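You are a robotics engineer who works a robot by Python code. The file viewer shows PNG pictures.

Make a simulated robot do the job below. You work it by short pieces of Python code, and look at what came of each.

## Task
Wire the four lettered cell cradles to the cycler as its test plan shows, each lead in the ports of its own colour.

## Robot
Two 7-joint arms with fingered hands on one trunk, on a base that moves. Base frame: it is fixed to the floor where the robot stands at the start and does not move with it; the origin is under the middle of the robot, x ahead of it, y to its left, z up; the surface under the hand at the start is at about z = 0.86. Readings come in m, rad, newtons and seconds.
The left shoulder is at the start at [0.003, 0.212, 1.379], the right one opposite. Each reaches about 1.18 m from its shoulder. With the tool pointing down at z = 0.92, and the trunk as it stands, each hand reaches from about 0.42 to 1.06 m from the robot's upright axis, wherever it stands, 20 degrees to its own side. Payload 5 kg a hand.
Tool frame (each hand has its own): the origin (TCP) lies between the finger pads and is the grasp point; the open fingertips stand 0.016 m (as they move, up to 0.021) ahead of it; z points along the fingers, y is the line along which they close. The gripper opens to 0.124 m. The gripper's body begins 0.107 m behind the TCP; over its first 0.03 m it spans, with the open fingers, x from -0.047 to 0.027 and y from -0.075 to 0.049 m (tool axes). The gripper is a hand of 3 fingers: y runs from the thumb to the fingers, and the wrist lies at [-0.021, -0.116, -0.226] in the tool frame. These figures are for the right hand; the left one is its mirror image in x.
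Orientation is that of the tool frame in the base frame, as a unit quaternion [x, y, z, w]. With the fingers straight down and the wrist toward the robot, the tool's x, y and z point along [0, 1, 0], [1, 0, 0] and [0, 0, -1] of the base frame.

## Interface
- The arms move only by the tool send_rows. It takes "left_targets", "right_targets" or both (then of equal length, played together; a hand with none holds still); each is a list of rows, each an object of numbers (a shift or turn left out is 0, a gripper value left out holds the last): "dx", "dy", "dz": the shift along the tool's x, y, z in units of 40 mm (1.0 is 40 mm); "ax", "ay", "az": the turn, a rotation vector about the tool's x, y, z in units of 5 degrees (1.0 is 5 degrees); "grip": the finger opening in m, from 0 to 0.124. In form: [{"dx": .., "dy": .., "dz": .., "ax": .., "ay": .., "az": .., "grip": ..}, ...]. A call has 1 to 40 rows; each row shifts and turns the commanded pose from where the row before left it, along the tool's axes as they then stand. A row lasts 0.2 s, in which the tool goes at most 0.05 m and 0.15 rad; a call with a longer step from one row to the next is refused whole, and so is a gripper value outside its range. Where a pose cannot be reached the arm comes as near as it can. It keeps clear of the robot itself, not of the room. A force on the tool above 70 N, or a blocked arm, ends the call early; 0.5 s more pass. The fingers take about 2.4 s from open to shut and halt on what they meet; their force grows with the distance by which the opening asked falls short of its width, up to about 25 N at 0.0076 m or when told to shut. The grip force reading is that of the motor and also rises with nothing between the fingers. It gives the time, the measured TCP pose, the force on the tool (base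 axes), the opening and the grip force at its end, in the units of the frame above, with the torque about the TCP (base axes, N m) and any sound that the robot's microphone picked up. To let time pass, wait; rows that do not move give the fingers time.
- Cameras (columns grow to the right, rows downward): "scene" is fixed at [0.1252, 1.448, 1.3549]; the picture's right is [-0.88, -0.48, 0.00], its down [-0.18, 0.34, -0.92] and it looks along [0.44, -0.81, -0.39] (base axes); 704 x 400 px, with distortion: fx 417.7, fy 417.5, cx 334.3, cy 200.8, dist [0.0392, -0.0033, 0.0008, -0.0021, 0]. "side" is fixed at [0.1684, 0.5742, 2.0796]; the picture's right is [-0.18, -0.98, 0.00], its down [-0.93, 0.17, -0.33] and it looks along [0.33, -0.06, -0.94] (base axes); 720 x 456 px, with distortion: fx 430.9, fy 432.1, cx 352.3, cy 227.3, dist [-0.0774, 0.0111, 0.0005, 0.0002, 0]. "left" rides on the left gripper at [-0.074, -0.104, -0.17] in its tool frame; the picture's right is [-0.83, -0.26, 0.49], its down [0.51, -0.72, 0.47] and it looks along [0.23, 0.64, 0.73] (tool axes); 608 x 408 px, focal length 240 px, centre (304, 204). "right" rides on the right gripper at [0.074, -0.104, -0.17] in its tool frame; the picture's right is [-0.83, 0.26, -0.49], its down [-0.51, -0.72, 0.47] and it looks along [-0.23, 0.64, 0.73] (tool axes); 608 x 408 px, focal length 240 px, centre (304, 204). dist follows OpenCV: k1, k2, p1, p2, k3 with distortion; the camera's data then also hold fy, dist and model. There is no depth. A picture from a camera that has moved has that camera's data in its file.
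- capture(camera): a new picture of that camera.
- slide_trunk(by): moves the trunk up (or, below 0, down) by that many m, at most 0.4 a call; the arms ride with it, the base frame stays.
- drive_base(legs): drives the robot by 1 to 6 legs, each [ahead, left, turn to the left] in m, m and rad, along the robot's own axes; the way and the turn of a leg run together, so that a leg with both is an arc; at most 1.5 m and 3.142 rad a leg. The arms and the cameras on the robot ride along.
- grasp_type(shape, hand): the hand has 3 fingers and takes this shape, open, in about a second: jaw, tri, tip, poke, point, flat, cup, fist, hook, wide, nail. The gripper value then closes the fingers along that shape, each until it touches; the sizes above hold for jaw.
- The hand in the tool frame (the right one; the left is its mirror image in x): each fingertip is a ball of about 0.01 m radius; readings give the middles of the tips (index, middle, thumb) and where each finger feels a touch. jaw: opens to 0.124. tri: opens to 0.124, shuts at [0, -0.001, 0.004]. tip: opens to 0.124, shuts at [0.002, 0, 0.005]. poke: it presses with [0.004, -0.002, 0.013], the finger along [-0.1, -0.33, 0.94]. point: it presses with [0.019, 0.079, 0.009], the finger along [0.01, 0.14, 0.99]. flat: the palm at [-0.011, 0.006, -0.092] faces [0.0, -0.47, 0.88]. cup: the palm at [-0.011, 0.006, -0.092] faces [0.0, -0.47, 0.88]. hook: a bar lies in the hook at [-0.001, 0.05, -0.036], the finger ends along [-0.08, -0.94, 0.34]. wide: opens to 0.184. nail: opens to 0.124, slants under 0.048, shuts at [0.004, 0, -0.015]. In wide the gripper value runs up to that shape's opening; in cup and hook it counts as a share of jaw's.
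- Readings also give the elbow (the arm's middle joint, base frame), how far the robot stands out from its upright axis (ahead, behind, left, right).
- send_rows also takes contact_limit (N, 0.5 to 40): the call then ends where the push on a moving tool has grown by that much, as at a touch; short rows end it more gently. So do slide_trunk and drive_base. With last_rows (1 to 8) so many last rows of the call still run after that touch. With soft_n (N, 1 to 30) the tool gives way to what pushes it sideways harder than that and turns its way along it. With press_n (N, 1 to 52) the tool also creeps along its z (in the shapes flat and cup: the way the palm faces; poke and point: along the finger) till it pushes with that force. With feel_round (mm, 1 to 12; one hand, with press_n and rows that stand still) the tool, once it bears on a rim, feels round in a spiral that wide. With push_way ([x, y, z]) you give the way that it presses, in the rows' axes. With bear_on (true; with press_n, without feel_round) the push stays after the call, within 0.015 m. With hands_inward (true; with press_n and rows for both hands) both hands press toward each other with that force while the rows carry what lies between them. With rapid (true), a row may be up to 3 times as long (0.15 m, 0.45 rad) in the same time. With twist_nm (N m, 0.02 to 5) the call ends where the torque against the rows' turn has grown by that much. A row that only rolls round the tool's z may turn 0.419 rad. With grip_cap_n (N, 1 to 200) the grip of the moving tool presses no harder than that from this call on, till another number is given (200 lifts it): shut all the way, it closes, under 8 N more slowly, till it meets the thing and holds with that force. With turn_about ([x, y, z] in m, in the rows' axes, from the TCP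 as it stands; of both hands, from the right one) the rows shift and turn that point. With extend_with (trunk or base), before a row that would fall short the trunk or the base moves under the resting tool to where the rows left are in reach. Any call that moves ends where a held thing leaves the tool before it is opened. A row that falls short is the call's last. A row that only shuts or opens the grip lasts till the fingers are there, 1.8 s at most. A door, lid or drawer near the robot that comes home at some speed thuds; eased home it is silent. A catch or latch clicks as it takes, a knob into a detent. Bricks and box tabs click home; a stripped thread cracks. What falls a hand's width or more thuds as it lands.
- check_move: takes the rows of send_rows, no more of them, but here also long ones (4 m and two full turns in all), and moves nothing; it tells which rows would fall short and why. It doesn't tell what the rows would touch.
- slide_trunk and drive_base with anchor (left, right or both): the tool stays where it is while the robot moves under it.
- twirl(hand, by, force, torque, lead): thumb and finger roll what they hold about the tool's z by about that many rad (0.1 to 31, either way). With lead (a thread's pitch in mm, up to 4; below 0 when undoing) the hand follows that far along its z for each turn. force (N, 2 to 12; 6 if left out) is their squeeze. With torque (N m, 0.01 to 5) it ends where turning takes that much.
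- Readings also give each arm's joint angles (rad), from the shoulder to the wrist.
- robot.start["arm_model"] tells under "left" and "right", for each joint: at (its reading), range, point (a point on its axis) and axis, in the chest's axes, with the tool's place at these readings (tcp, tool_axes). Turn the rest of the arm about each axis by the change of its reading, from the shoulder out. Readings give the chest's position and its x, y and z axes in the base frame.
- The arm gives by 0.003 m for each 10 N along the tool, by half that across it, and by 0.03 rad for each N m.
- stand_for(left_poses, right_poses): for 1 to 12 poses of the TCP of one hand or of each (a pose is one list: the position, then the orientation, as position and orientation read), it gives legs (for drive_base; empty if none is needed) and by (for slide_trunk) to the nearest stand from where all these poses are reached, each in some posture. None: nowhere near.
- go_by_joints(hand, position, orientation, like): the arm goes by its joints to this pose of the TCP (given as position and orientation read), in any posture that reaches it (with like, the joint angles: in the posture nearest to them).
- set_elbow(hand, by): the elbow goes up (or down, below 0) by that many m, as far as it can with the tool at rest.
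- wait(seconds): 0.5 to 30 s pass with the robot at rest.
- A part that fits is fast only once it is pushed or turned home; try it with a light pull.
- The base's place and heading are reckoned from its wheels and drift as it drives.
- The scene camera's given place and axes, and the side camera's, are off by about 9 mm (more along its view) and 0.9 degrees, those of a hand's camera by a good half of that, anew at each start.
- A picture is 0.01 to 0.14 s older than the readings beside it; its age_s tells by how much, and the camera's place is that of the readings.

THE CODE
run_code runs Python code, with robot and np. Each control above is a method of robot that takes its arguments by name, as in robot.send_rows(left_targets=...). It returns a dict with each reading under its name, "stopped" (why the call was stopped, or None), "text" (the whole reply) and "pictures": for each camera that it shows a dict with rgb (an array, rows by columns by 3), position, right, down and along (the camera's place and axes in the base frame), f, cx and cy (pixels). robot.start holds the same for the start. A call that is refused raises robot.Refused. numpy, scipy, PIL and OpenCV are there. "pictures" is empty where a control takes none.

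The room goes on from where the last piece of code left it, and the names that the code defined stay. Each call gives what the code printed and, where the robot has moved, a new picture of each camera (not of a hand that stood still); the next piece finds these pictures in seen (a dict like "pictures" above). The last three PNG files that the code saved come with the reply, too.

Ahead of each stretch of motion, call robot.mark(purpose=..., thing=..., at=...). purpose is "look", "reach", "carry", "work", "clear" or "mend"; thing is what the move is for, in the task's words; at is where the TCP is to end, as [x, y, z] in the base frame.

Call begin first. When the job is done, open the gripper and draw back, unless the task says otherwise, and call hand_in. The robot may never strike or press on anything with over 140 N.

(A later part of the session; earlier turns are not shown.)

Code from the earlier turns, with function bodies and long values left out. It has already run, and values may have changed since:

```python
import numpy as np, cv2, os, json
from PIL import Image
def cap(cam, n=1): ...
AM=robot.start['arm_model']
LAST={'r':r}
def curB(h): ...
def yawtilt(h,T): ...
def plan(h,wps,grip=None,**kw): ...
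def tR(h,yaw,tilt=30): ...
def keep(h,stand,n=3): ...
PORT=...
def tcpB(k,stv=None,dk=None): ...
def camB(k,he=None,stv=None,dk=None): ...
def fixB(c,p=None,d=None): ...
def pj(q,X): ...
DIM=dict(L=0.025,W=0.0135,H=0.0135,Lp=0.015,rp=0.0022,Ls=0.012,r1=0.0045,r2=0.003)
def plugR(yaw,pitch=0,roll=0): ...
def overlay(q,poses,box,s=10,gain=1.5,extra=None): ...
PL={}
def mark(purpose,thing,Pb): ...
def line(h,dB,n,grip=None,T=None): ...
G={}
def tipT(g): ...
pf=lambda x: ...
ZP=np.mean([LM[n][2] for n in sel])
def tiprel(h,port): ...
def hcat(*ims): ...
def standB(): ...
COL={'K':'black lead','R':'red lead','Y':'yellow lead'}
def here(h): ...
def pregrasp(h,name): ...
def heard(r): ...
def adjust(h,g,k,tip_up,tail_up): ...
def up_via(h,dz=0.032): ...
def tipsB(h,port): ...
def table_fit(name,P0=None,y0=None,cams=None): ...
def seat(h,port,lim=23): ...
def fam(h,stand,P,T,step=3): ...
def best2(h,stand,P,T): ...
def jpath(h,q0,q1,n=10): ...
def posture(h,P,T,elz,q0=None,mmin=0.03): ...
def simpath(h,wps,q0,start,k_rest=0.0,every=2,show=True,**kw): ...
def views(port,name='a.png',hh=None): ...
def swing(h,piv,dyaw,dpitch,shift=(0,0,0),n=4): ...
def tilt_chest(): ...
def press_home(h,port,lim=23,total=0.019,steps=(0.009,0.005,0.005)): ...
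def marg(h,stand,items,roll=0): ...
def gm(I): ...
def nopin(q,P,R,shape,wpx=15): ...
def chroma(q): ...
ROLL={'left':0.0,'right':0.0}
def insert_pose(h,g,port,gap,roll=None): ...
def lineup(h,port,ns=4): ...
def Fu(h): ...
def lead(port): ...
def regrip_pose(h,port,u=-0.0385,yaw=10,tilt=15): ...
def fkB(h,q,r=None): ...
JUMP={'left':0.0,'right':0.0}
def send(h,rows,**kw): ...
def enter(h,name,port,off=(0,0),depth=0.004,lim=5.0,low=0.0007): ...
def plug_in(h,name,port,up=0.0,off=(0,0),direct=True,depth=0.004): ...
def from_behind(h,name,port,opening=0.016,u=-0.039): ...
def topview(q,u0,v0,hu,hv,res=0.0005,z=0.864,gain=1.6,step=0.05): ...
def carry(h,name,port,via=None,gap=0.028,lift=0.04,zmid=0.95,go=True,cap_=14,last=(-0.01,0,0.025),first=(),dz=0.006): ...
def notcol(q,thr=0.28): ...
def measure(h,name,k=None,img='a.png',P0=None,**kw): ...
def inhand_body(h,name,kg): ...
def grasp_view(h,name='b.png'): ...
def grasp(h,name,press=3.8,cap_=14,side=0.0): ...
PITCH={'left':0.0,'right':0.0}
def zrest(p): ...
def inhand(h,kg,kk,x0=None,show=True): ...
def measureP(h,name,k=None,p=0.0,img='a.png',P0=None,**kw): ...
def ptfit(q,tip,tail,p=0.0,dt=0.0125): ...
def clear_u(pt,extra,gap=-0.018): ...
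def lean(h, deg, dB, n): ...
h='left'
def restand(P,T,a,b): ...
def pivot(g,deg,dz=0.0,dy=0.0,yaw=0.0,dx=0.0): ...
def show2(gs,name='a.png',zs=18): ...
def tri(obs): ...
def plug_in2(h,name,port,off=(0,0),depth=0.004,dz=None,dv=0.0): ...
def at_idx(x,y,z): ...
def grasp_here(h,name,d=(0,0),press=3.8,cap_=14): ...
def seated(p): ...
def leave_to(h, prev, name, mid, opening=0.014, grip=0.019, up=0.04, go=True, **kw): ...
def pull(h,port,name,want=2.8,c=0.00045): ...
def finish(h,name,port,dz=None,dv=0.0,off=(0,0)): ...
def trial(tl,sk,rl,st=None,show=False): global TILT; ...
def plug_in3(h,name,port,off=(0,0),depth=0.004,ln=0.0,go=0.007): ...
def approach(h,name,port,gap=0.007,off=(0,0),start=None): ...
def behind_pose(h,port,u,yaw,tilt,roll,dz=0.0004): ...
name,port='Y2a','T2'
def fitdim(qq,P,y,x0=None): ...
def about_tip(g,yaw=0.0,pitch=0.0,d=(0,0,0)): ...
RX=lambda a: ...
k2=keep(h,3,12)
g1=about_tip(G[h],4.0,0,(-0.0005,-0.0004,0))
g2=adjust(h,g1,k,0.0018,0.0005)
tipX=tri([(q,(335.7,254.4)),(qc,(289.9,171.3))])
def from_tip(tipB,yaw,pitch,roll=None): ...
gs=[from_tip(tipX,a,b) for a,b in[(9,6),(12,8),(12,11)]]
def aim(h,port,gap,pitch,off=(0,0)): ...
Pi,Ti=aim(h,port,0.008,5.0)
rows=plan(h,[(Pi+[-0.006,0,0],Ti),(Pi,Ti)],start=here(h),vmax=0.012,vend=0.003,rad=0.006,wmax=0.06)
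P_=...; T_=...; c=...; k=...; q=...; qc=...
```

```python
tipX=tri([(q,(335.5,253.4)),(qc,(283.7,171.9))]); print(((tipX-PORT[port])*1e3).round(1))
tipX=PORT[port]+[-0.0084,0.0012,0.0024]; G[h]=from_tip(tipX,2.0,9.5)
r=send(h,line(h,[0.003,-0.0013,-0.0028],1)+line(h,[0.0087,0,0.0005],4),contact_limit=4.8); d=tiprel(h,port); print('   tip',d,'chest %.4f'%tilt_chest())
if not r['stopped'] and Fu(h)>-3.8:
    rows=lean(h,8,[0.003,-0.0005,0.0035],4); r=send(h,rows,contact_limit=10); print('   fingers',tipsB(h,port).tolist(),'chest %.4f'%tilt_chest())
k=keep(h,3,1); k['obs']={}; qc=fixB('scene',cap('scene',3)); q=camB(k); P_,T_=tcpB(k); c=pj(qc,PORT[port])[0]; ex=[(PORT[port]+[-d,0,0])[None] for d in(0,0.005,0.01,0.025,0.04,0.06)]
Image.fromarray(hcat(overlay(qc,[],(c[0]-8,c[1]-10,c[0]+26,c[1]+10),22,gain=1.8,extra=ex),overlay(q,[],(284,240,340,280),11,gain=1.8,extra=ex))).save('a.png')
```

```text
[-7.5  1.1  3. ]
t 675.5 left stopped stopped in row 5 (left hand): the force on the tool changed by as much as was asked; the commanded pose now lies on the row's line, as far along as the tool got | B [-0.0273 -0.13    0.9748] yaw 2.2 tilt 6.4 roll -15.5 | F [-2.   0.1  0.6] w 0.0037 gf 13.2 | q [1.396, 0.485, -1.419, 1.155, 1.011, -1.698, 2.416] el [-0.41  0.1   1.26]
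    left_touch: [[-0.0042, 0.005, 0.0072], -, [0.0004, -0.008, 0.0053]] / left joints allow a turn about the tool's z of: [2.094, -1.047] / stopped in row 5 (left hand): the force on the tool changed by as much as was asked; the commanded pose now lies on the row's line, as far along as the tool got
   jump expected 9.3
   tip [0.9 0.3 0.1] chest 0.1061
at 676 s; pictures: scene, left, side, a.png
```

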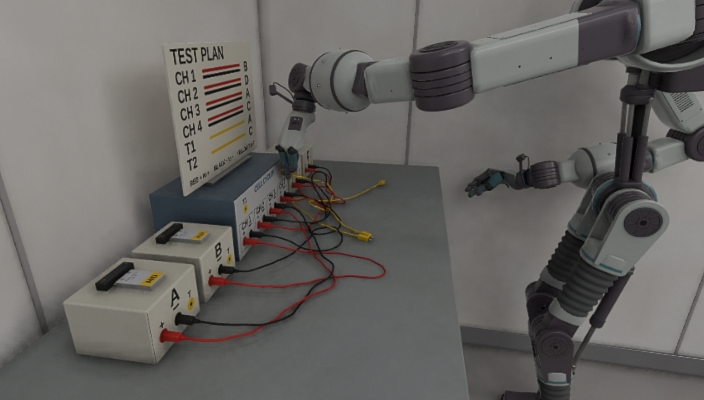

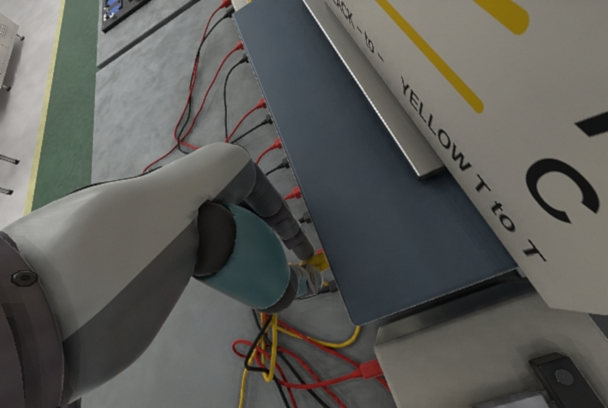

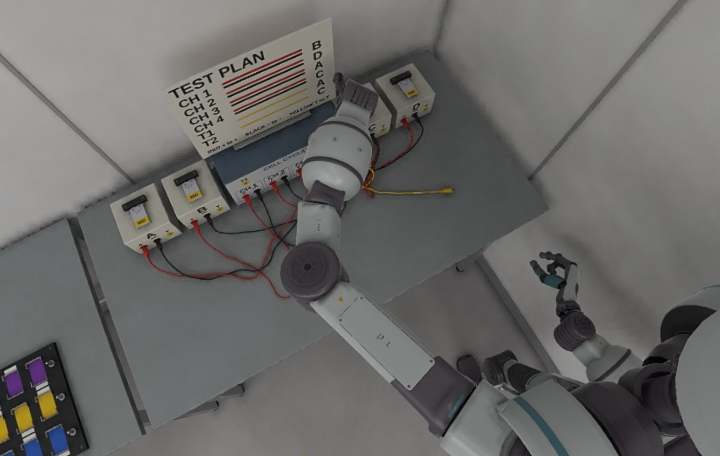

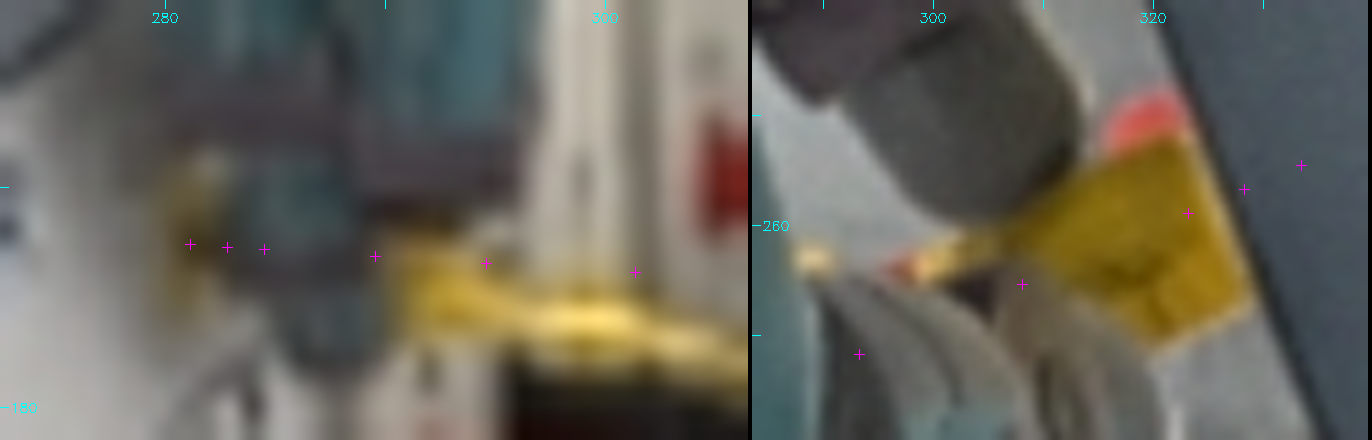

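```python
JUMP[h]=0.007; mark('work',COL['Y'],curB(h)[0]+[0.003,0,0.0035])
r=send(h,line(h,[0.0008,0.0,0.0035],3)); print('   fingers',tipsB(h,port).tolist(),'chest %.4f'%tilt_chest())
def look1(port,nm='a.png'):
    global k,qc,q,P_,T_
    k=keep(h,3,1); k['obs']={}; qc=fixB('scene',cap('scene',3)); q=camB(k); P_,T_=tcpB(k); c=pj(qc,PORT[port])[0]; ex=[(PORT[port]+[-d,0,0])[None] for d in(0,0.005,0.01,0.025,0.04,0.06)]
    s=0.12*418/np.linalg.norm(PORT[port]-qc['position'])
    Image.fromarray(hcat(overlay(qc,[],(c[0]-0.2*s,c[1]-0.25*s,c[0]+0.65*s,c[1]+0.25*s),int(880/s),gain=1.8,extra=ex),overlay(q,[],(284,240,340,280),11,gain=1.8,extra=ex))).save(nm)
look1(port)
```

```text
t 676.5 left stopped None | B [-0.0267 -0.1289  0.9796] yaw 2.1 tilt 6.8 roll -15.4 | F [-4.2  1.1 -2.4] w 0.0036 gf 14.0 | q [1.401, 0.483, -1.417, 1.157, 1.007, -1.703, 2.417] el [-0.41  0.1   1.27]
    left_touch: [[-0.0036, 0.0054, 0.0071], -, [-0.0003, -0.0069, 0.0051]] / left joints allow a turn about the tool's z of: [2.094, -1.222]
   fingers [[-23.4, 16.5, 4.1], [-25.5, -8.5, 12.6]] chest 0.1065
at 677 s; pictures: scene, left, side, a.png
```

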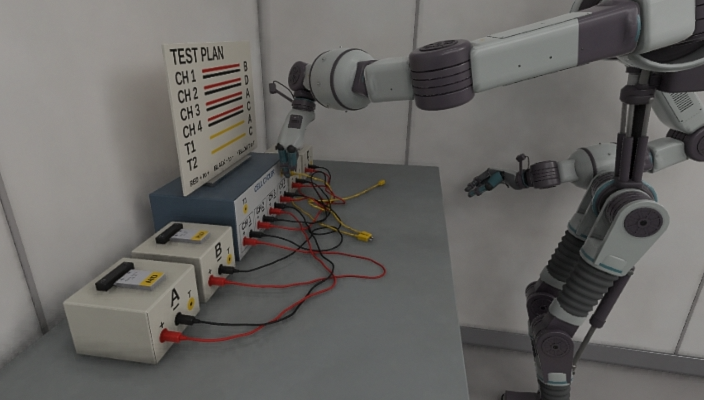

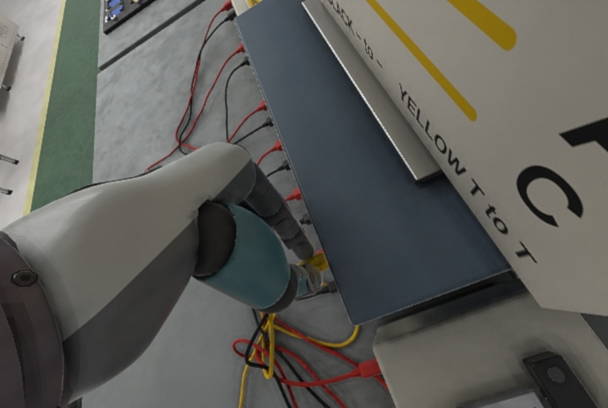

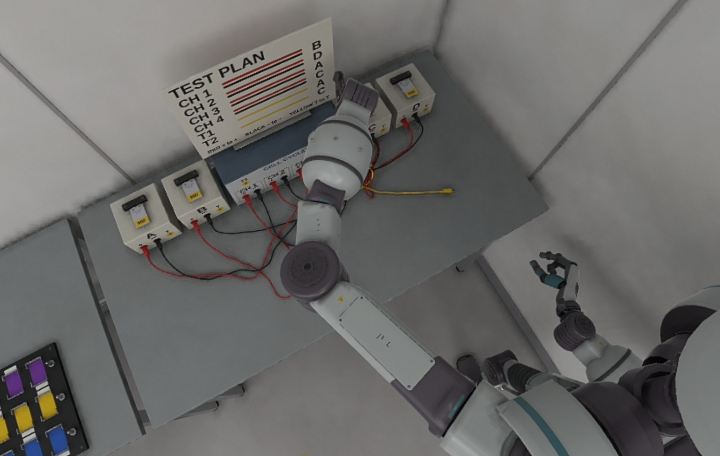

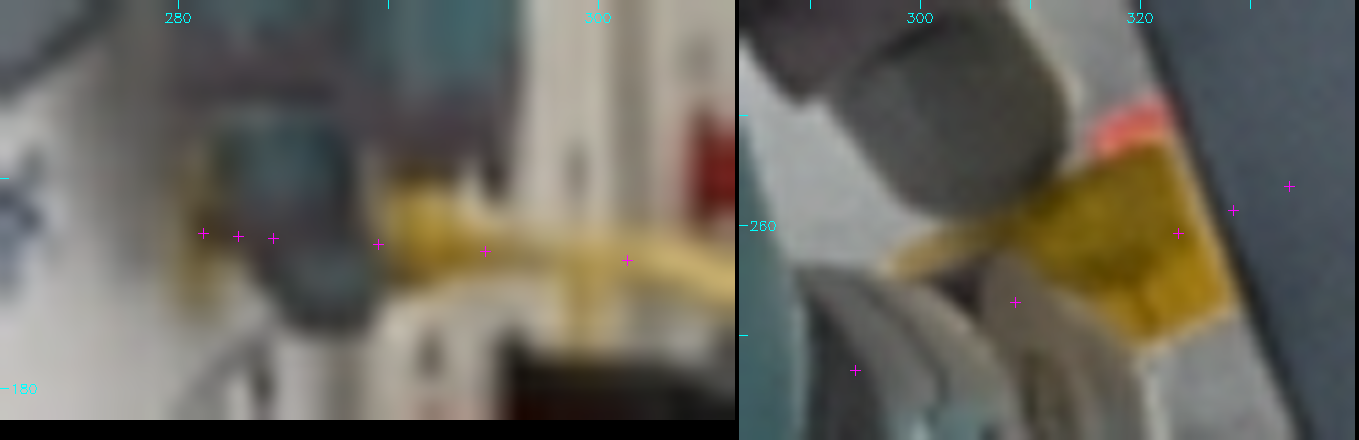

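```python
G[h]=from_tip(PORT[port]+[0.001,0,0],0,0)
r=send(h,lean(h,6,[0.004,0.0002,-0.0009],4),contact_limit=10); print('   tip',tiprel(h,port),'fingers',tipsB(h,port).tolist(),'chest %.4f'%tilt_chest())
look1(port)
```

```text
t 677.8 left stopped None | B [-0.0222 -0.1292  0.9803] yaw 2.2 tilt 13.1 roll -15.5 | F [-3.4  0.8  2.6] w 0.0037 gf 13.8 | q [1.384, 0.513, -1.417, 1.232, 0.942, -1.662, 2.519] el [-0.42  0.11  1.26]
    left_touch: [[0.0, 0.0048, 0.0106], -, [0.0009, -0.0032, 0.0062]] / left joints allow a turn about the tool's z of: [6.283, -0.873]
   tip [5.4 0.5 1.1] fingers [[-17.6, 10.9, 8.8], [-23.0, -4.4, 13.0]] chest 0.1053
at 678 s; pictures: scene, left, side, a.png
```

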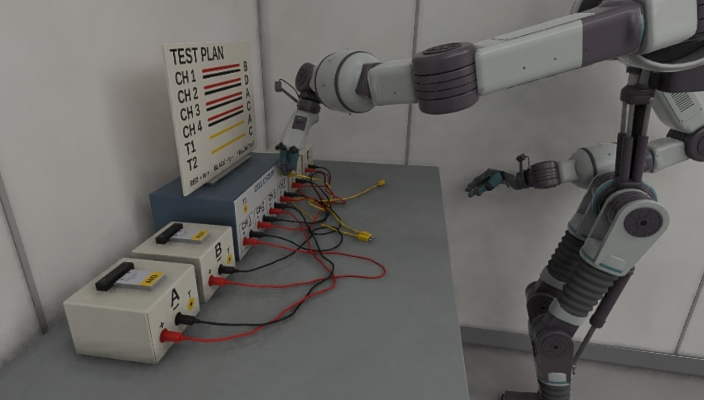

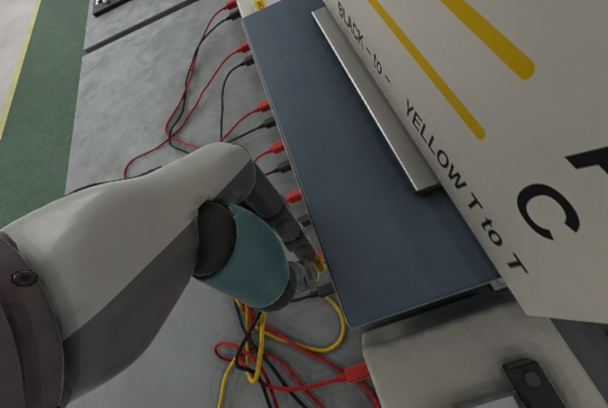

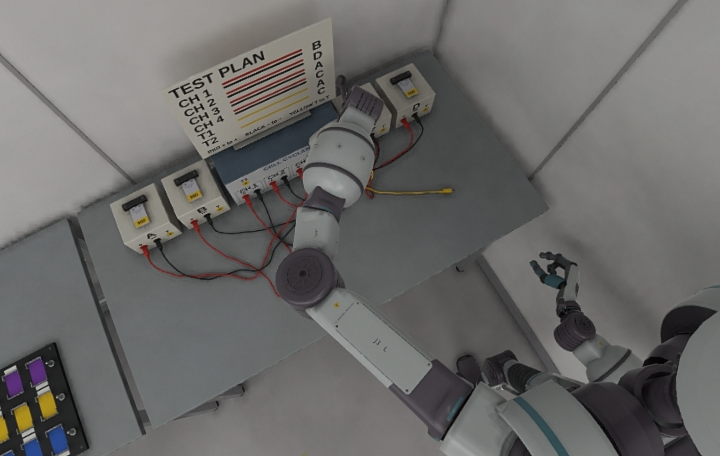

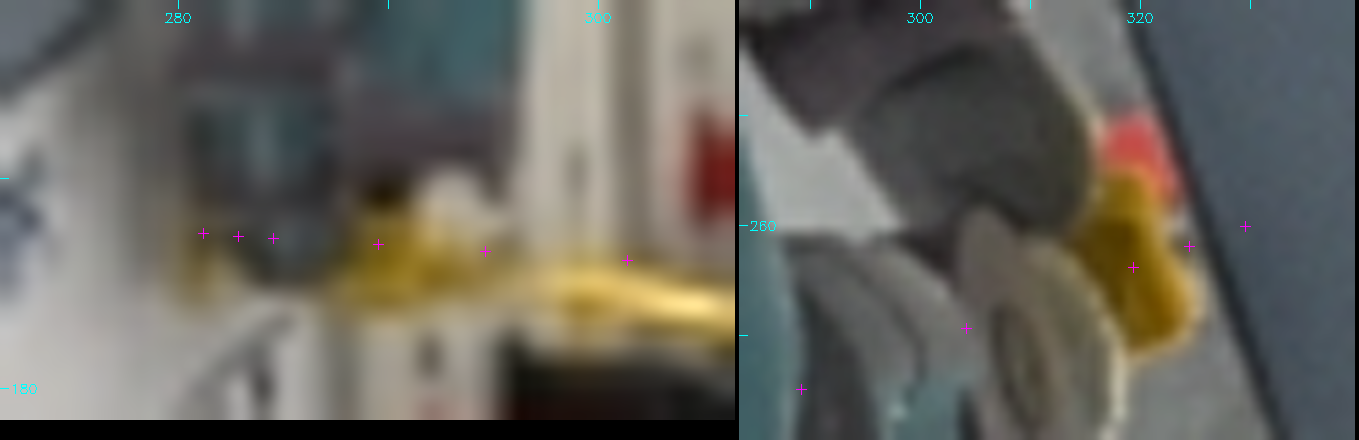

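```python
mark('mend',COL['Y'],PORT[port]+[-0.044,0,0])
P_,T_=curB(h); Pq,Tq=behind_pose(h,port,-0.0415,7,16,-14,dz=-0.0035); print(Pq-P_)
d1=np.array([-0.0012,-0.0022,0.0012])
rows=line(h,d1,1,grip=0.018)+[{}]+plan(h,[(P_+d1+[-0.008,-0.001,-0.002],T_),(Pq,Tq)],start=(P_+d1,T_),vmax=0.011,vend=0.005,wmax=0.06,rad=0.005)+[dict(grip=0.0)]
print(len(rows)); r=send(h,rows,grip_cap_n=12); print('   fingers',tipsB(h,port).tolist(),'chest %.4f'%tilt_chest()); look1(port)
```

```text
[-0.02225123 -0.00426372 -0.01287905]
6
t 680.9 left stopped None | B [-0.0439 -0.1332  0.9661] yaw 7.2 tilt 14.5 roll -14.0 | F [-2.6 -0.2  0.5] w 0.0065 gf 10.8 | q [1.354, 0.515, -1.417, 1.292, 0.909, -1.721, 2.663] el [-0.42  0.11  1.25]
    left_touch: [[-0.0099, 0.0048, 0.003], -, [-0.0052, -0.0102, 0.003]] / left joints allow a turn about the tool's z of: [6.283, -0.698]
   fingers [[-39.6, 9.3, -6.6], [-42.7, -14.1, -1.1]] chest 0.1064
at 681 s; pictures: scene, left, side, a.png
```

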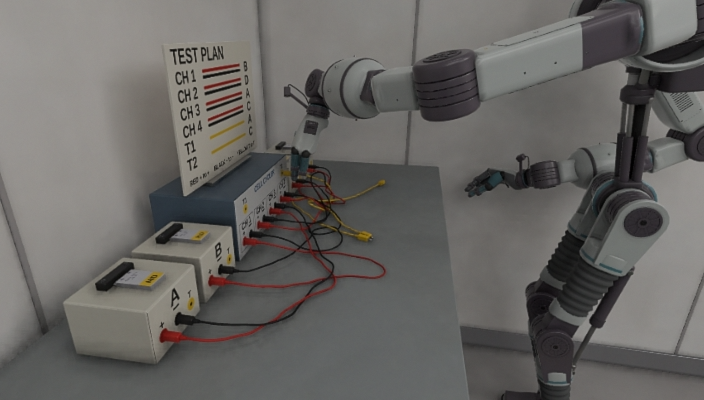

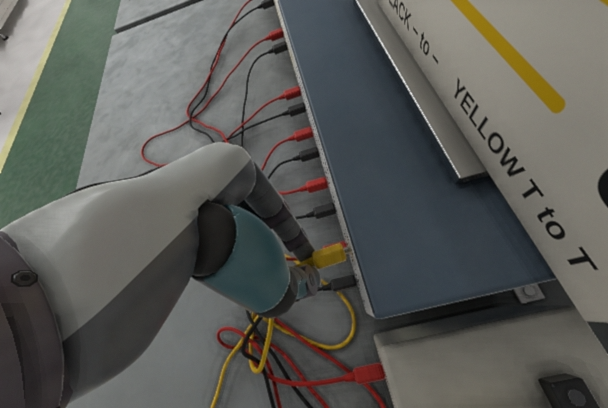

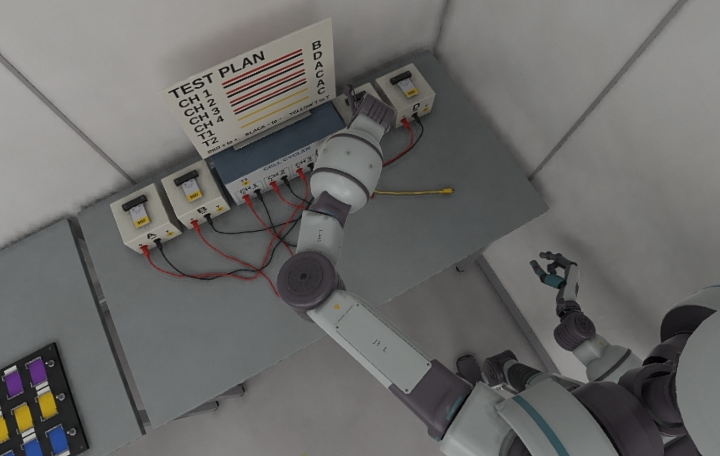

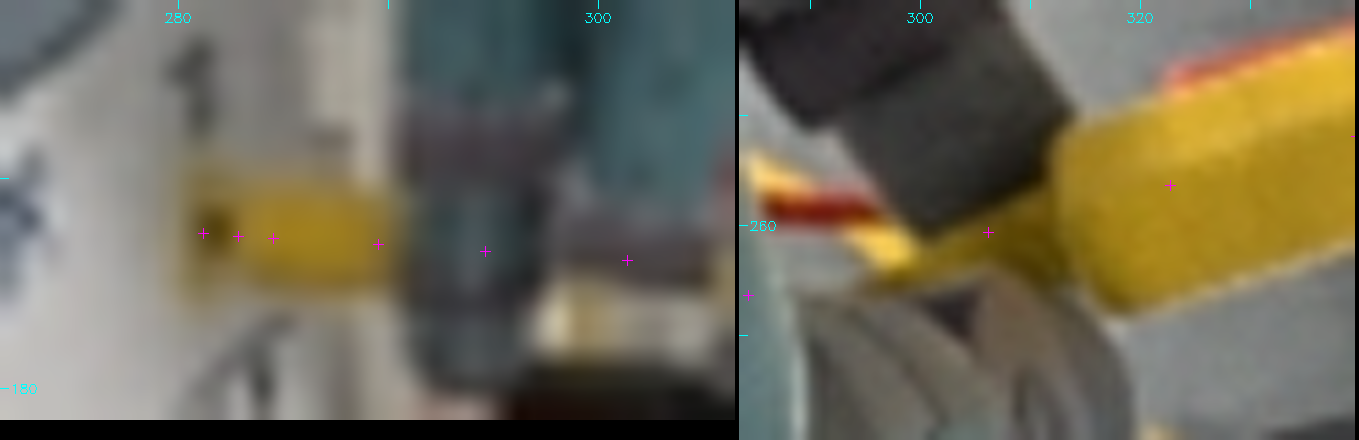

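```python
import inspect
mark('work',COL[name[0]],curB(h)[0]+[0.015,0.0015,0.002])
r=send(h,line(h,[0.002,0.0015,0.002],1)+line(h,[0.013,lead(port)*0.5,0],7),contact_limit=28)
print(tipsB(h,port).tolist(), heard(r))
if 'snap' in heard(r):
    print(pull(h,port,name,want=3.2))
look1(port)
```

```text
t 682.8 left stopped None | B [-0.0368 -0.134   0.968 ] yaw 7.4 tilt 14.0 roll -13.9 | F [-24.3   1.2  -2. ] w 0.001 gf 12.3 | q [1.36, 0.496, -1.412, 1.244, 0.911, -1.716, 2.635] el [-0.42  0.1   1.25]
    left_touch: [[-0.0083, 0.0056, 0.0029], -, [-0.0021, -0.0063, 0.002]] / left joints allow a turn about the tool's z of: [6.283, -0.698] / heard: snap
[[-32.6, 9.4, -6.4], [-37.5, -10.3, 0.3]] heard: snap
t 684.1 left stopped None | B [-0.0402 -0.1313  0.9662] yaw 7.4 tilt 14.5 roll -13.9 | F [-1.4 -0.4  0. ] w 0.0001 gf 15.2 | q [1.363, 0.513, -1.428, 1.278, 0.918, -1.714, 2.66] el [-0.42  0.11  1.25]
    left_touch: [[-0.0094, 0.0027, 0.004], -, [-0.0031, -0.0053, 0.0022]] / left joints allow a turn about the tool's z of: [6.283, -0.698]
   pull -1.4 N
t 685.0 left stopped None | B [-0.0408 -0.1315  0.9666] yaw 7.3 tilt 14.5 roll -14.0 | F [ 1.8  1.1 -1. ] w 0.0001 gf 15.2 | q [1.363, 0.515, -1.426, 1.283, 0.918, -1.716, 2.662] el [-0.42  0.11  1.25]
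    left_touch: [[-0.0089, 0.0019, 0.004], -, [-0.0037, -0.0052, 0.0024]] / left joints allow a turn about the tool's z of: [6.283, -0.698]
   pull 1.8 N
True
at 685 s; pictures: scene, left, side, a.png
```

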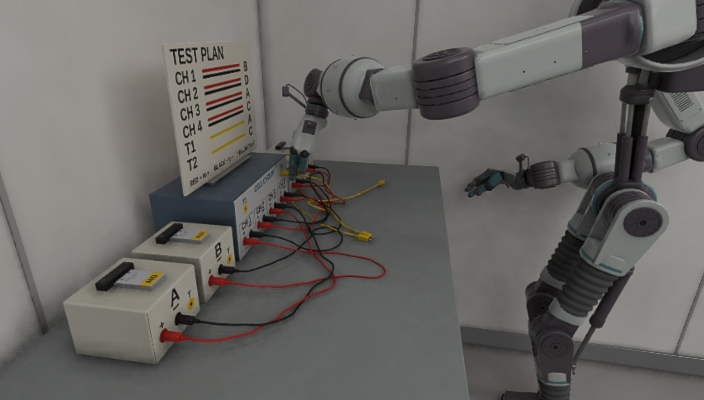

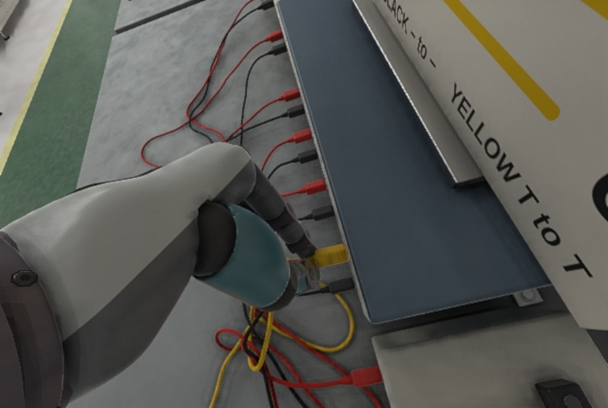

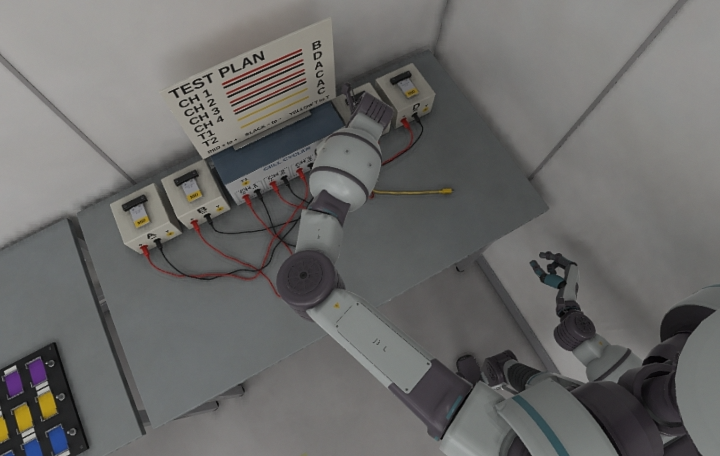

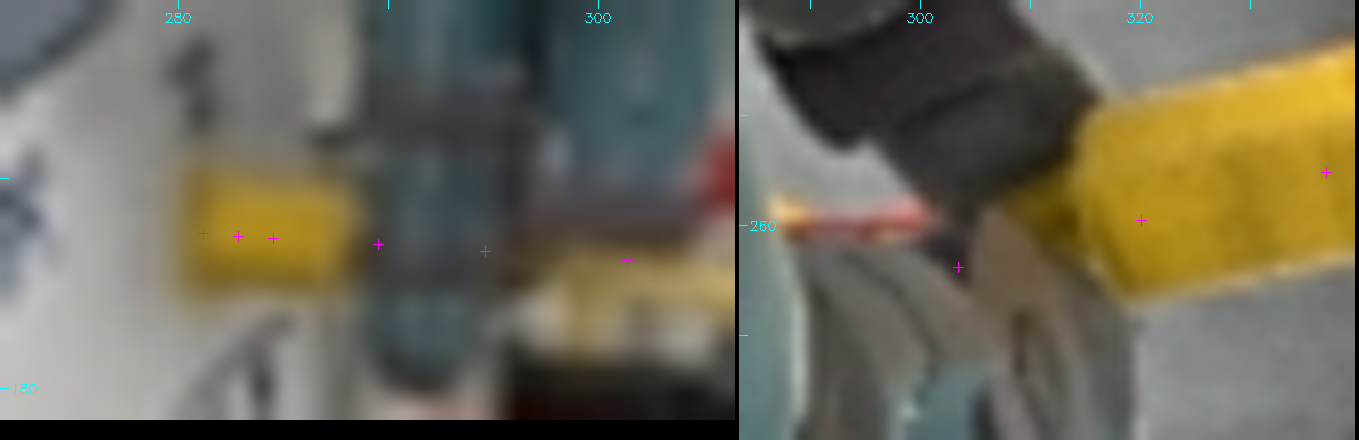

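```python
SD=fixB('side',cap('side',4)); SC=fixB('scene',cap('scene',4))
Image.fromarray(topview(SD,-0.2,-0.25,0.2,0.25,0.0005,0.8655,1.5,0.05)).save('a.png')
Image.fromarray(topview(SC,-0.2,-0.2,0.2,0.25,0.0005,0.8655,1.8,0.05)).save('b.png')
print(PL.get('Y2b'),PL.get('Y1a'),PL.get('Y1b'))
```

```text
(array([-0.269     , -0.401     ,  0.86552027]), np.float64(-1.9896753472735358), 0) (array([-0.26071043,  0.02755644,  0.86552027]), np.float64(2.7976267671416855), np.float64(7.634566553952158)) (array([-0.2917334 , -0.00239706,  0.86552027]), np.float64(2.4036370235519295), np.float64(7.436312472609596))
at 685 s; pictures: a.png, b.png
```

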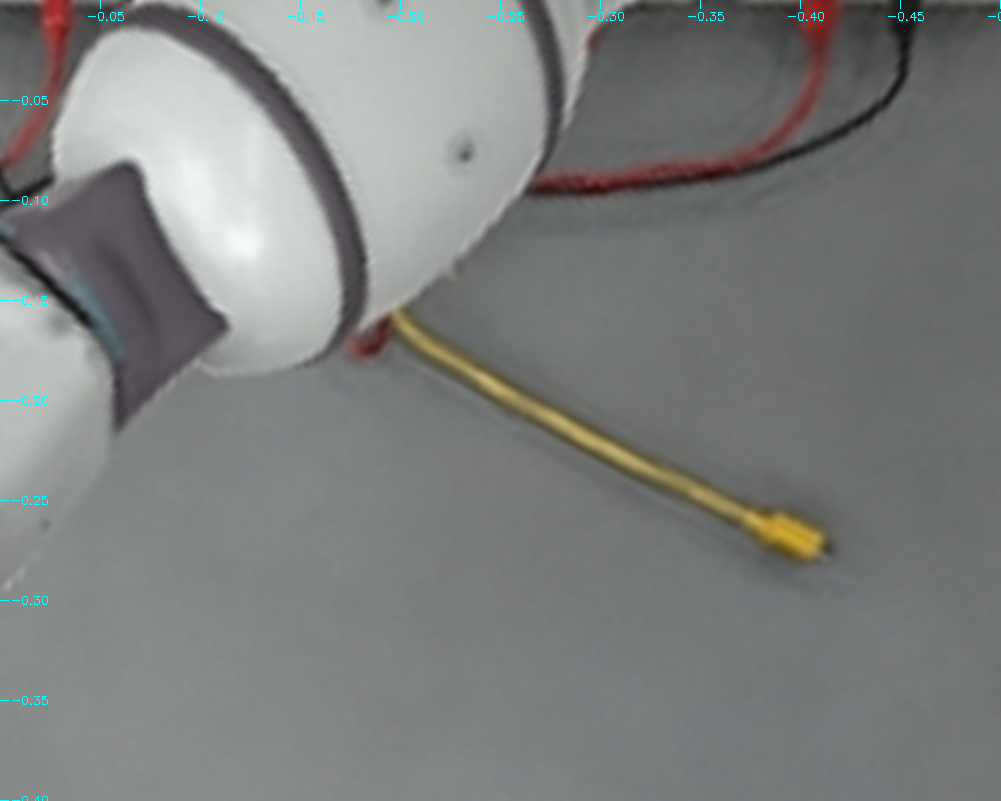

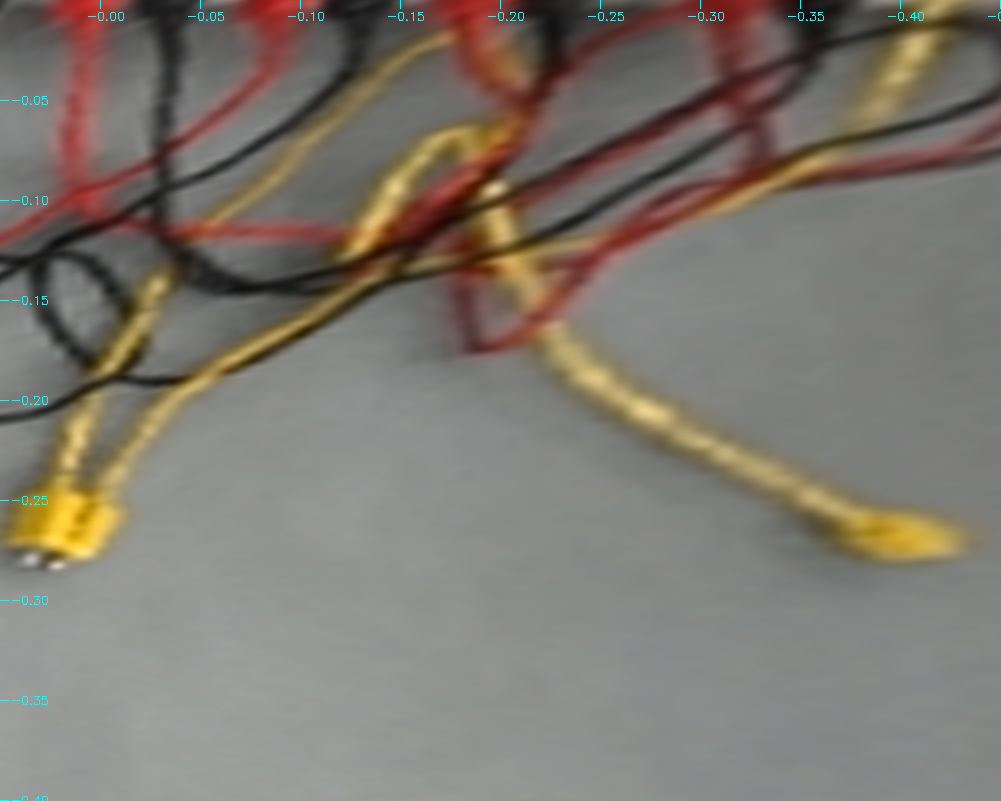

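```python
table_fit('Y2b',P0=(-0.269,-0.398,ZP),y0=np.radians(-114),cams=[SD])
c=pj(SD,PL['Y2b'][0])[0]
Image.fromarray(overlay(SD,[(PL['Y2b'][0],plugR(PL['Y2b'][1]))],(c[0]-25,c[1]-15,c[0]+25,c[1]+15),16,gain=1.6)).save('a.png')
print(curB('right'))
```

```text
Y2b [-0.2682 -0.3958  0.8655] -114.1 rms 7.0
(array([-0.58452002, -0.55082308,  0.80109105]), array([[ 0.56539288,  0.14324346,  0.81228825],
       [ 0.12472531, -0.98832798,  0.08747229],
       [ 0.81533704,  0.05185669, -0.57665969]]))
at 685 s; pictures: a.png
```

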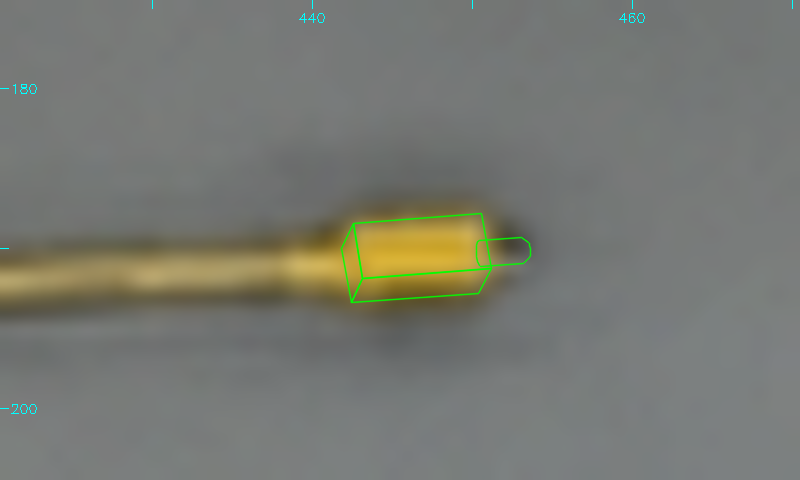

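```python
name2='Y2b'
Pp_,Tg,Pg=pregrasp(h,name2); P0,T0=curB(h)
mid=[(np.array([-0.14,-0.25,1.0]),tR(h,-45,15))]
wps=[(P0+[-0.008,0,0.035],T0)]+mid+[(Pp_+[0,0,0.02],Tg),(Pp_,Tg)]
o=simpath(h,wps,LAST['r']['left_joints'] if 'left_joints' in LAST['r'] else None,(P0,T0),rad=0.02)
rows=plan(h,wps,start=(P0,T0),rad=0.02); print(len(rows)); print(robot.check_move(left_targets=rows)['text'])
ROLL[h]=np.radians(-13)
marg(h,standB(),['CT'],roll=-13)
print(PORT['CT'],PORT['C-'],PORT['D+'])
```

```text
Traceback (most recent call last):
  File "code250", line 5, in <module>
    o=simpath(h,wps,LAST['r']['left_joints'] if 'left_joints' in LAST['r'] else None,(P0,T0),rad=0.02)
  File "code92", line 7, in simpath
    p,t,pts,axs=fk(h,q,True); e=np.r_[Pc-p,0.3*Rot.from_matrix(Tc@t.T).as_rotvec()]
                ~~^^^^^^^^^^
  File "code6", line 8, in fk
    Ri=Rot.from_rotvec(w*(q[i]-a['at'][i])).as_matrix()
                          ~^^^
IndexError: too many indices for array: array is 0-dimensional, but 1 were indexed
at 685 s; pictures: none, as the robot has not moved
```

```python
o=simpath(h,wps,LAST['r']['left_joint angles'],(P0,T0),rad=0.02)
rows=plan(h,wps,start=(P0,T0),rad=0.02); print(len(rows)); print(robot.check_move(left_targets=rows)['text'])
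ROLL[h]=np.radians(-13)
print(np.array(AM[h]['range']).round(2).tolist())
print(PORT['CT'],PORT['C-'],PORT['D+'])
```

```text
[ 1.39  0.54 -1.41  1.37  0.93 -1.77  2.68] [-0.41  0.13  1.26] 0.24
    [ 1.41  0.56 -1.47  1.5   0.87 -1.75  2.58] [-0.42  0.13  1.27] 0.26
    [ 1.43  0.57 -1.53  1.62  0.8  -1.7   2.46] [-0.42  0.14  1.27] 0.31
    [ 1.45  0.58 -1.6   1.72  0.72 -1.64  2.34] [-0.42  0.14  1.28] 0.36
    [ 1.46  0.58 -1.65  1.81  0.66 -1.55  2.21] [-0.42  0.14  1.28] 0.45
    [ 1.46  0.6  -1.69  1.87  0.61 -1.4   2.08] [-0.42  0.15  1.28] 0.60
    [ 1.45  0.61 -1.74  1.91  0.57 -1.24  1.93] [-0.42  0.15  1.28] 0.60
    [ 1.45  0.6  -1.78  1.92  0.57 -1.08  1.77] [-0.42  0.15  1.28] 0.59
    [ 1.45  0.59 -1.81  1.91  0.58 -0.96  1.65] [-0.42  0.15  1.27] 0.60
    [ 1.43  0.58 -1.82  1.89  0.55 -0.92  1.64] [-0.42  0.14  1.26] 0.63
20
every row is in reach
left fingertips at the last pose, as now bent (base frame): [[0.655, 0.21, 0.901], [0.643, 0.247, 0.97], [0.636, 0.216, 0.902]]
[[-1.15, 2.97], [-0.4, 2.57], [-2.57, 2.57], [0.03, 2.51], [-2.86, 2.86], [-2.01, 2.01], [-3.0, 3.0]]
[ 1.73924175e-05 -3.21784641e-01  8.94135738e-01] [ 1.73924175e-05 -2.79784641e-01  8.94135738e-01] [ 3.90712298e-05 -3.97578358e-01  8.94135738e-01]
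at 685 s; pictures: scene, side
```

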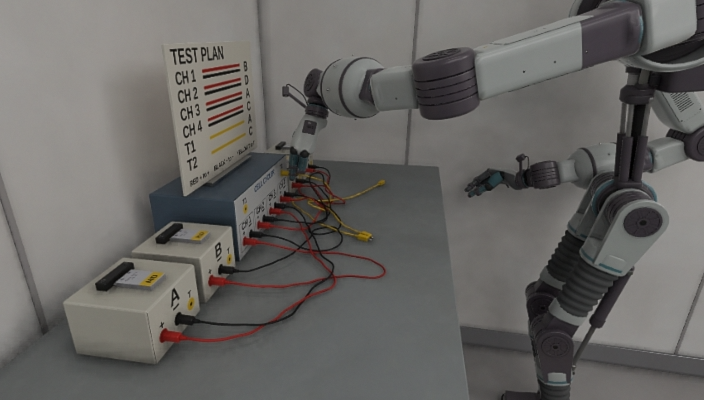

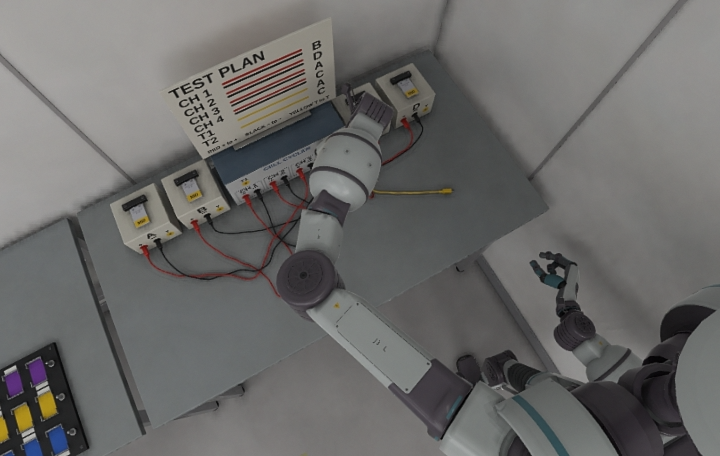

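```python
prev,name,port='Y2a','Y2b','CT'
k=leave_to(h,prev,name,mid,opening=0.016,grip=0.02,up=0.035)
c=pj(camB(k),PL[name][0])[0]
Image.fromarray(overlay(camB(k),[],(c[0]-45,c[1]-32,c[0]+45,c[1]+32),7,gain=1.7)).save('b.png')
```

```text
t 686.1 left stopped None | B [-0.0426 -0.1319  0.9676] yaw 7.2 tilt 14.6 roll -14.0 | F [0.5 0.2 0.6] w 0.0169 gf 0.1 | q [1.361, 0.517, -1.426, 1.288, 0.916, -1.716, 2.662] el [-0.42  0.11  1.25]
    left joints allow a turn about the tool's z of: [6.283, -0.698]
t 690.5 left stopped None | B [-0.265  -0.3795  0.912 ] yaw -105.2 tilt 15.2 roll 0.1 | F [-0.4  0.4  0.9] w 0.0189 gf 0.0 | q [1.428, 0.583, -1.824, 1.88, 0.559, -0.909, 1.63] el [-0.43  0.14  1.26]
    left joints allow a turn about the tool's z of: [6.283, -1.92]
   refine n=1 [-0.6 -1.5 -0.4  0.5 -0.5  1.8] rms px 0.13
    Y2b [-0.2698 -0.3961  0.8655] yaw -114.6 rms 4.3 moved [-1.7 -0.3  0. ] -0.5
at 691 s; pictures: scene, left, side, a.png, b.png
```

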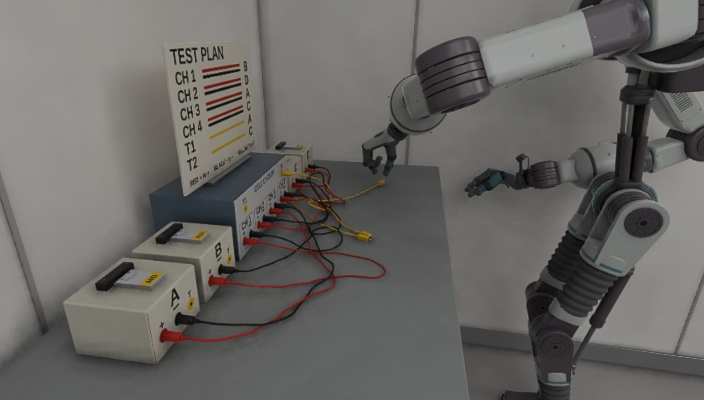

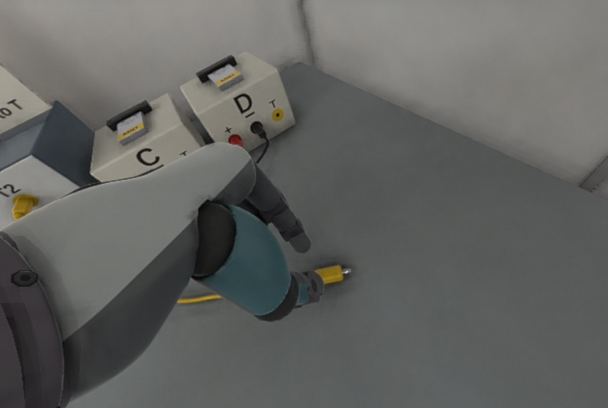

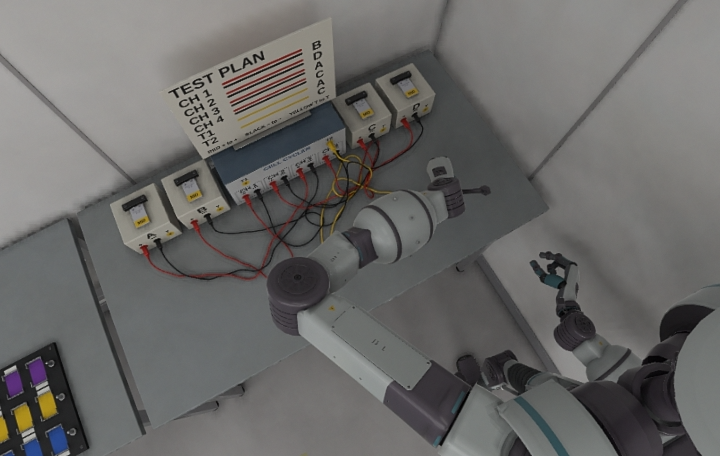

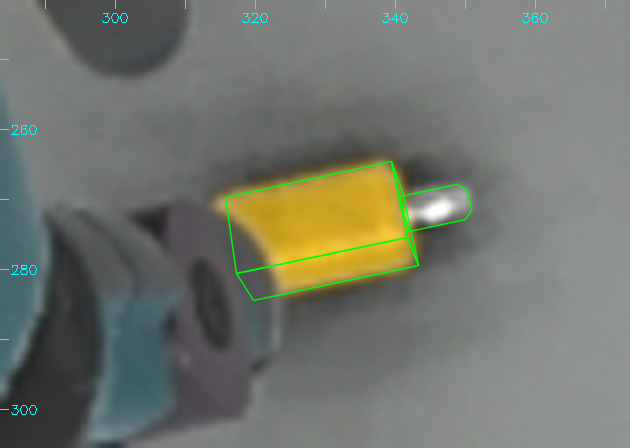

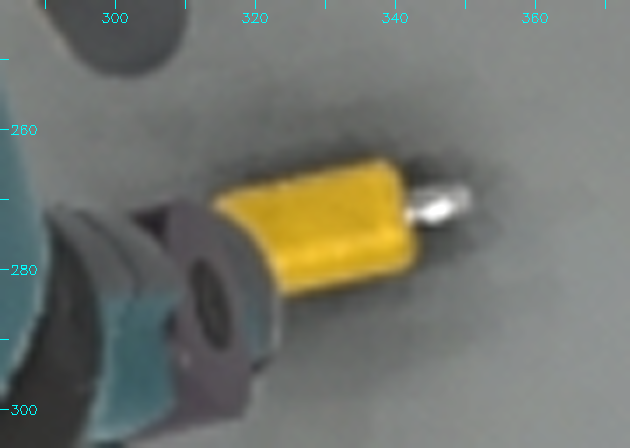

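```python
SD=fixB('side',cap('side',5)); SC=fixB('scene',cap('scene',5))
Image.fromarray(topview(SD,-0.13,-0.12,0.16,0.28,0.0005,0.8655,1.7,0.05)).save('a.png')
c=pj(SC,np.array([-0.1,-0.12,0.89]))[0]
Image.fromarray(overlay(SC,[],(c[0]-60,c[1]-50,c[0]+70,c[1]+50),8,gain=1.9)).save('b.png')
```

```text
at 691 s; pictures: a.png, b.png
```

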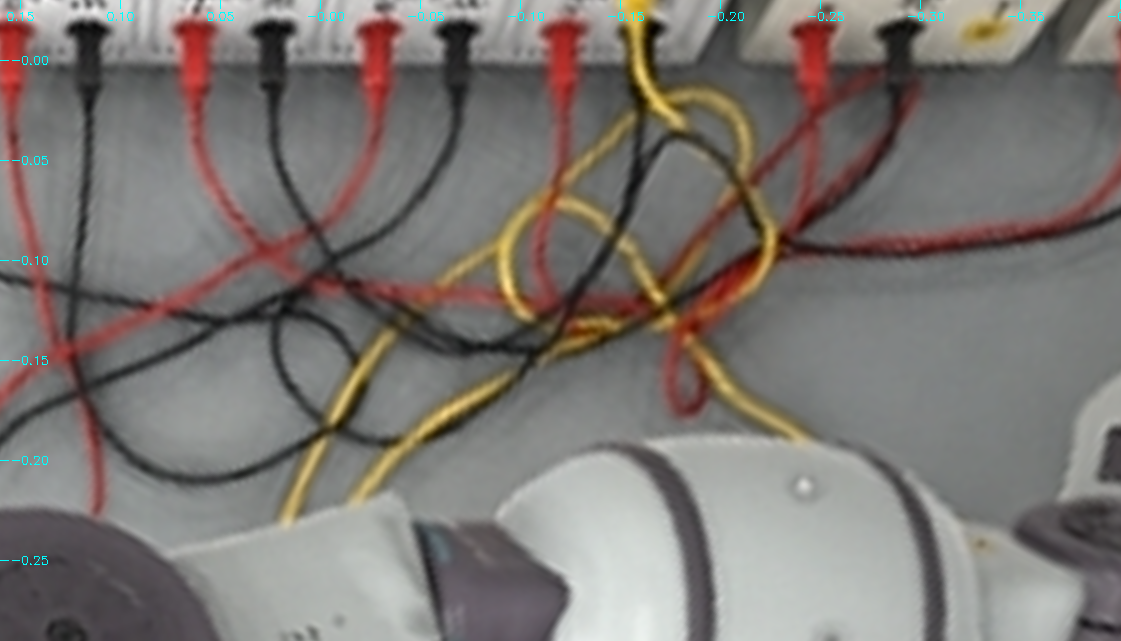

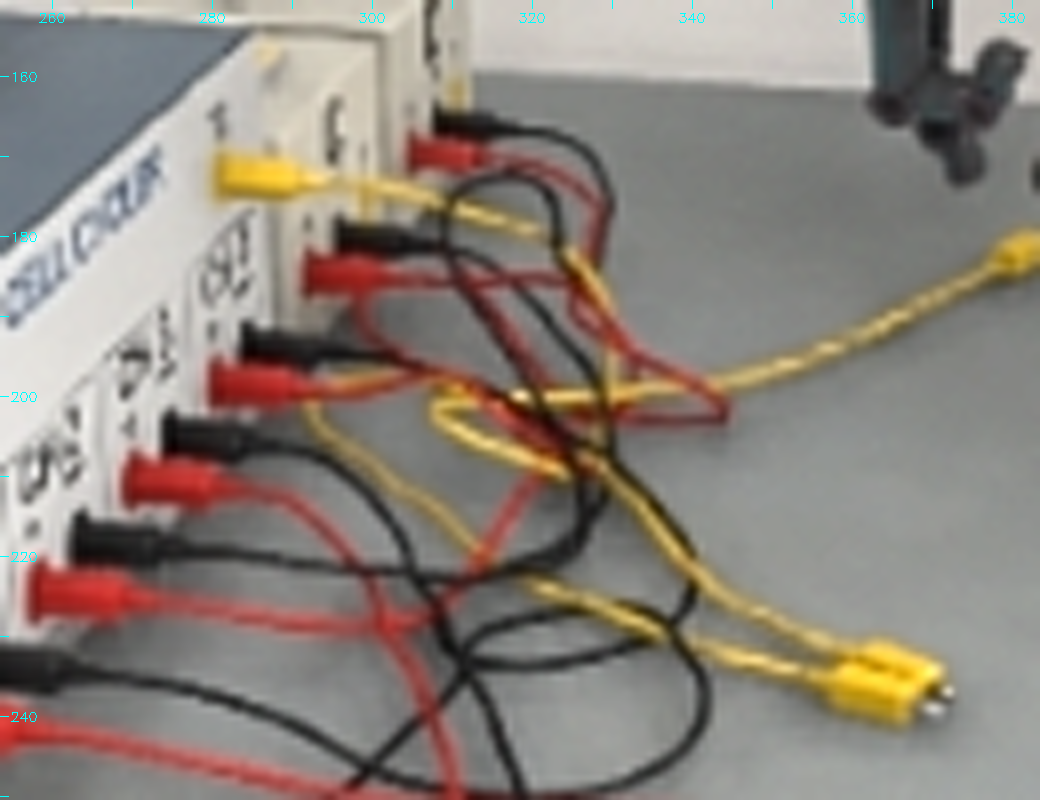

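```python
PITCH[h]=0.0
print(grasp(h,name))
```

```text
t 692.8 left stopped None | B [-0.2688 -0.388   0.8765] yaw -105.8 tilt 14.7 roll -0.2 | F [-0.   1.7 13. ] w 0.0194 gf 0.0 | q [1.377, 0.548, -1.84, 1.827, 0.515, -0.888, 1.639] el [-0.43  0.12  1.24]
    left_touch: [[0.0047, 0.0216, 0.0153], -, [0.0082, -0.0206, 0.0153]] / left joints allow a turn about the tool's z of: [6.283, -2.094]
t 695.3 left stopped None | B [-0.2695 -0.3892  0.8759] yaw -105.8 tilt 14.7 roll -0.2 | F [-1.3  0.3  3.6] w 0.0086 gf 13.9 | q [1.375, 0.55, -1.836, 1.831, 0.513, -0.892, 1.639] el [-0.43  0.13  1.24]
    left_touch: [[-0.0021, 0.0052, 0.0047], -, [0.0004, -0.0095, 0.0071]] / left joints allow a turn about the tool's z of: [6.283, -2.094]
   tips [-0.0028, 0.0121, 0.0051] [0.0005, -0.0159, 0.0034] mid [0.0112, -0.0053, -0.0696] | tip z [np.float64(0.8716), np.float64(0.8725)] touch z [np.float64(0.8719), None, np.float64(0.869)]
   refine n=2 [-0.1 -0.1  0.8  0.4  0.6  0.1] rms px 0.08
   in hand [-0.0043 -0.0012  0.0125] skew -14.0 tip [-0.0249 -0.0065  0.0179] rms 2.8 tcp z 0.8765 chest 0.1084
True
at 695 s; pictures: scene, left, side, b.png
```

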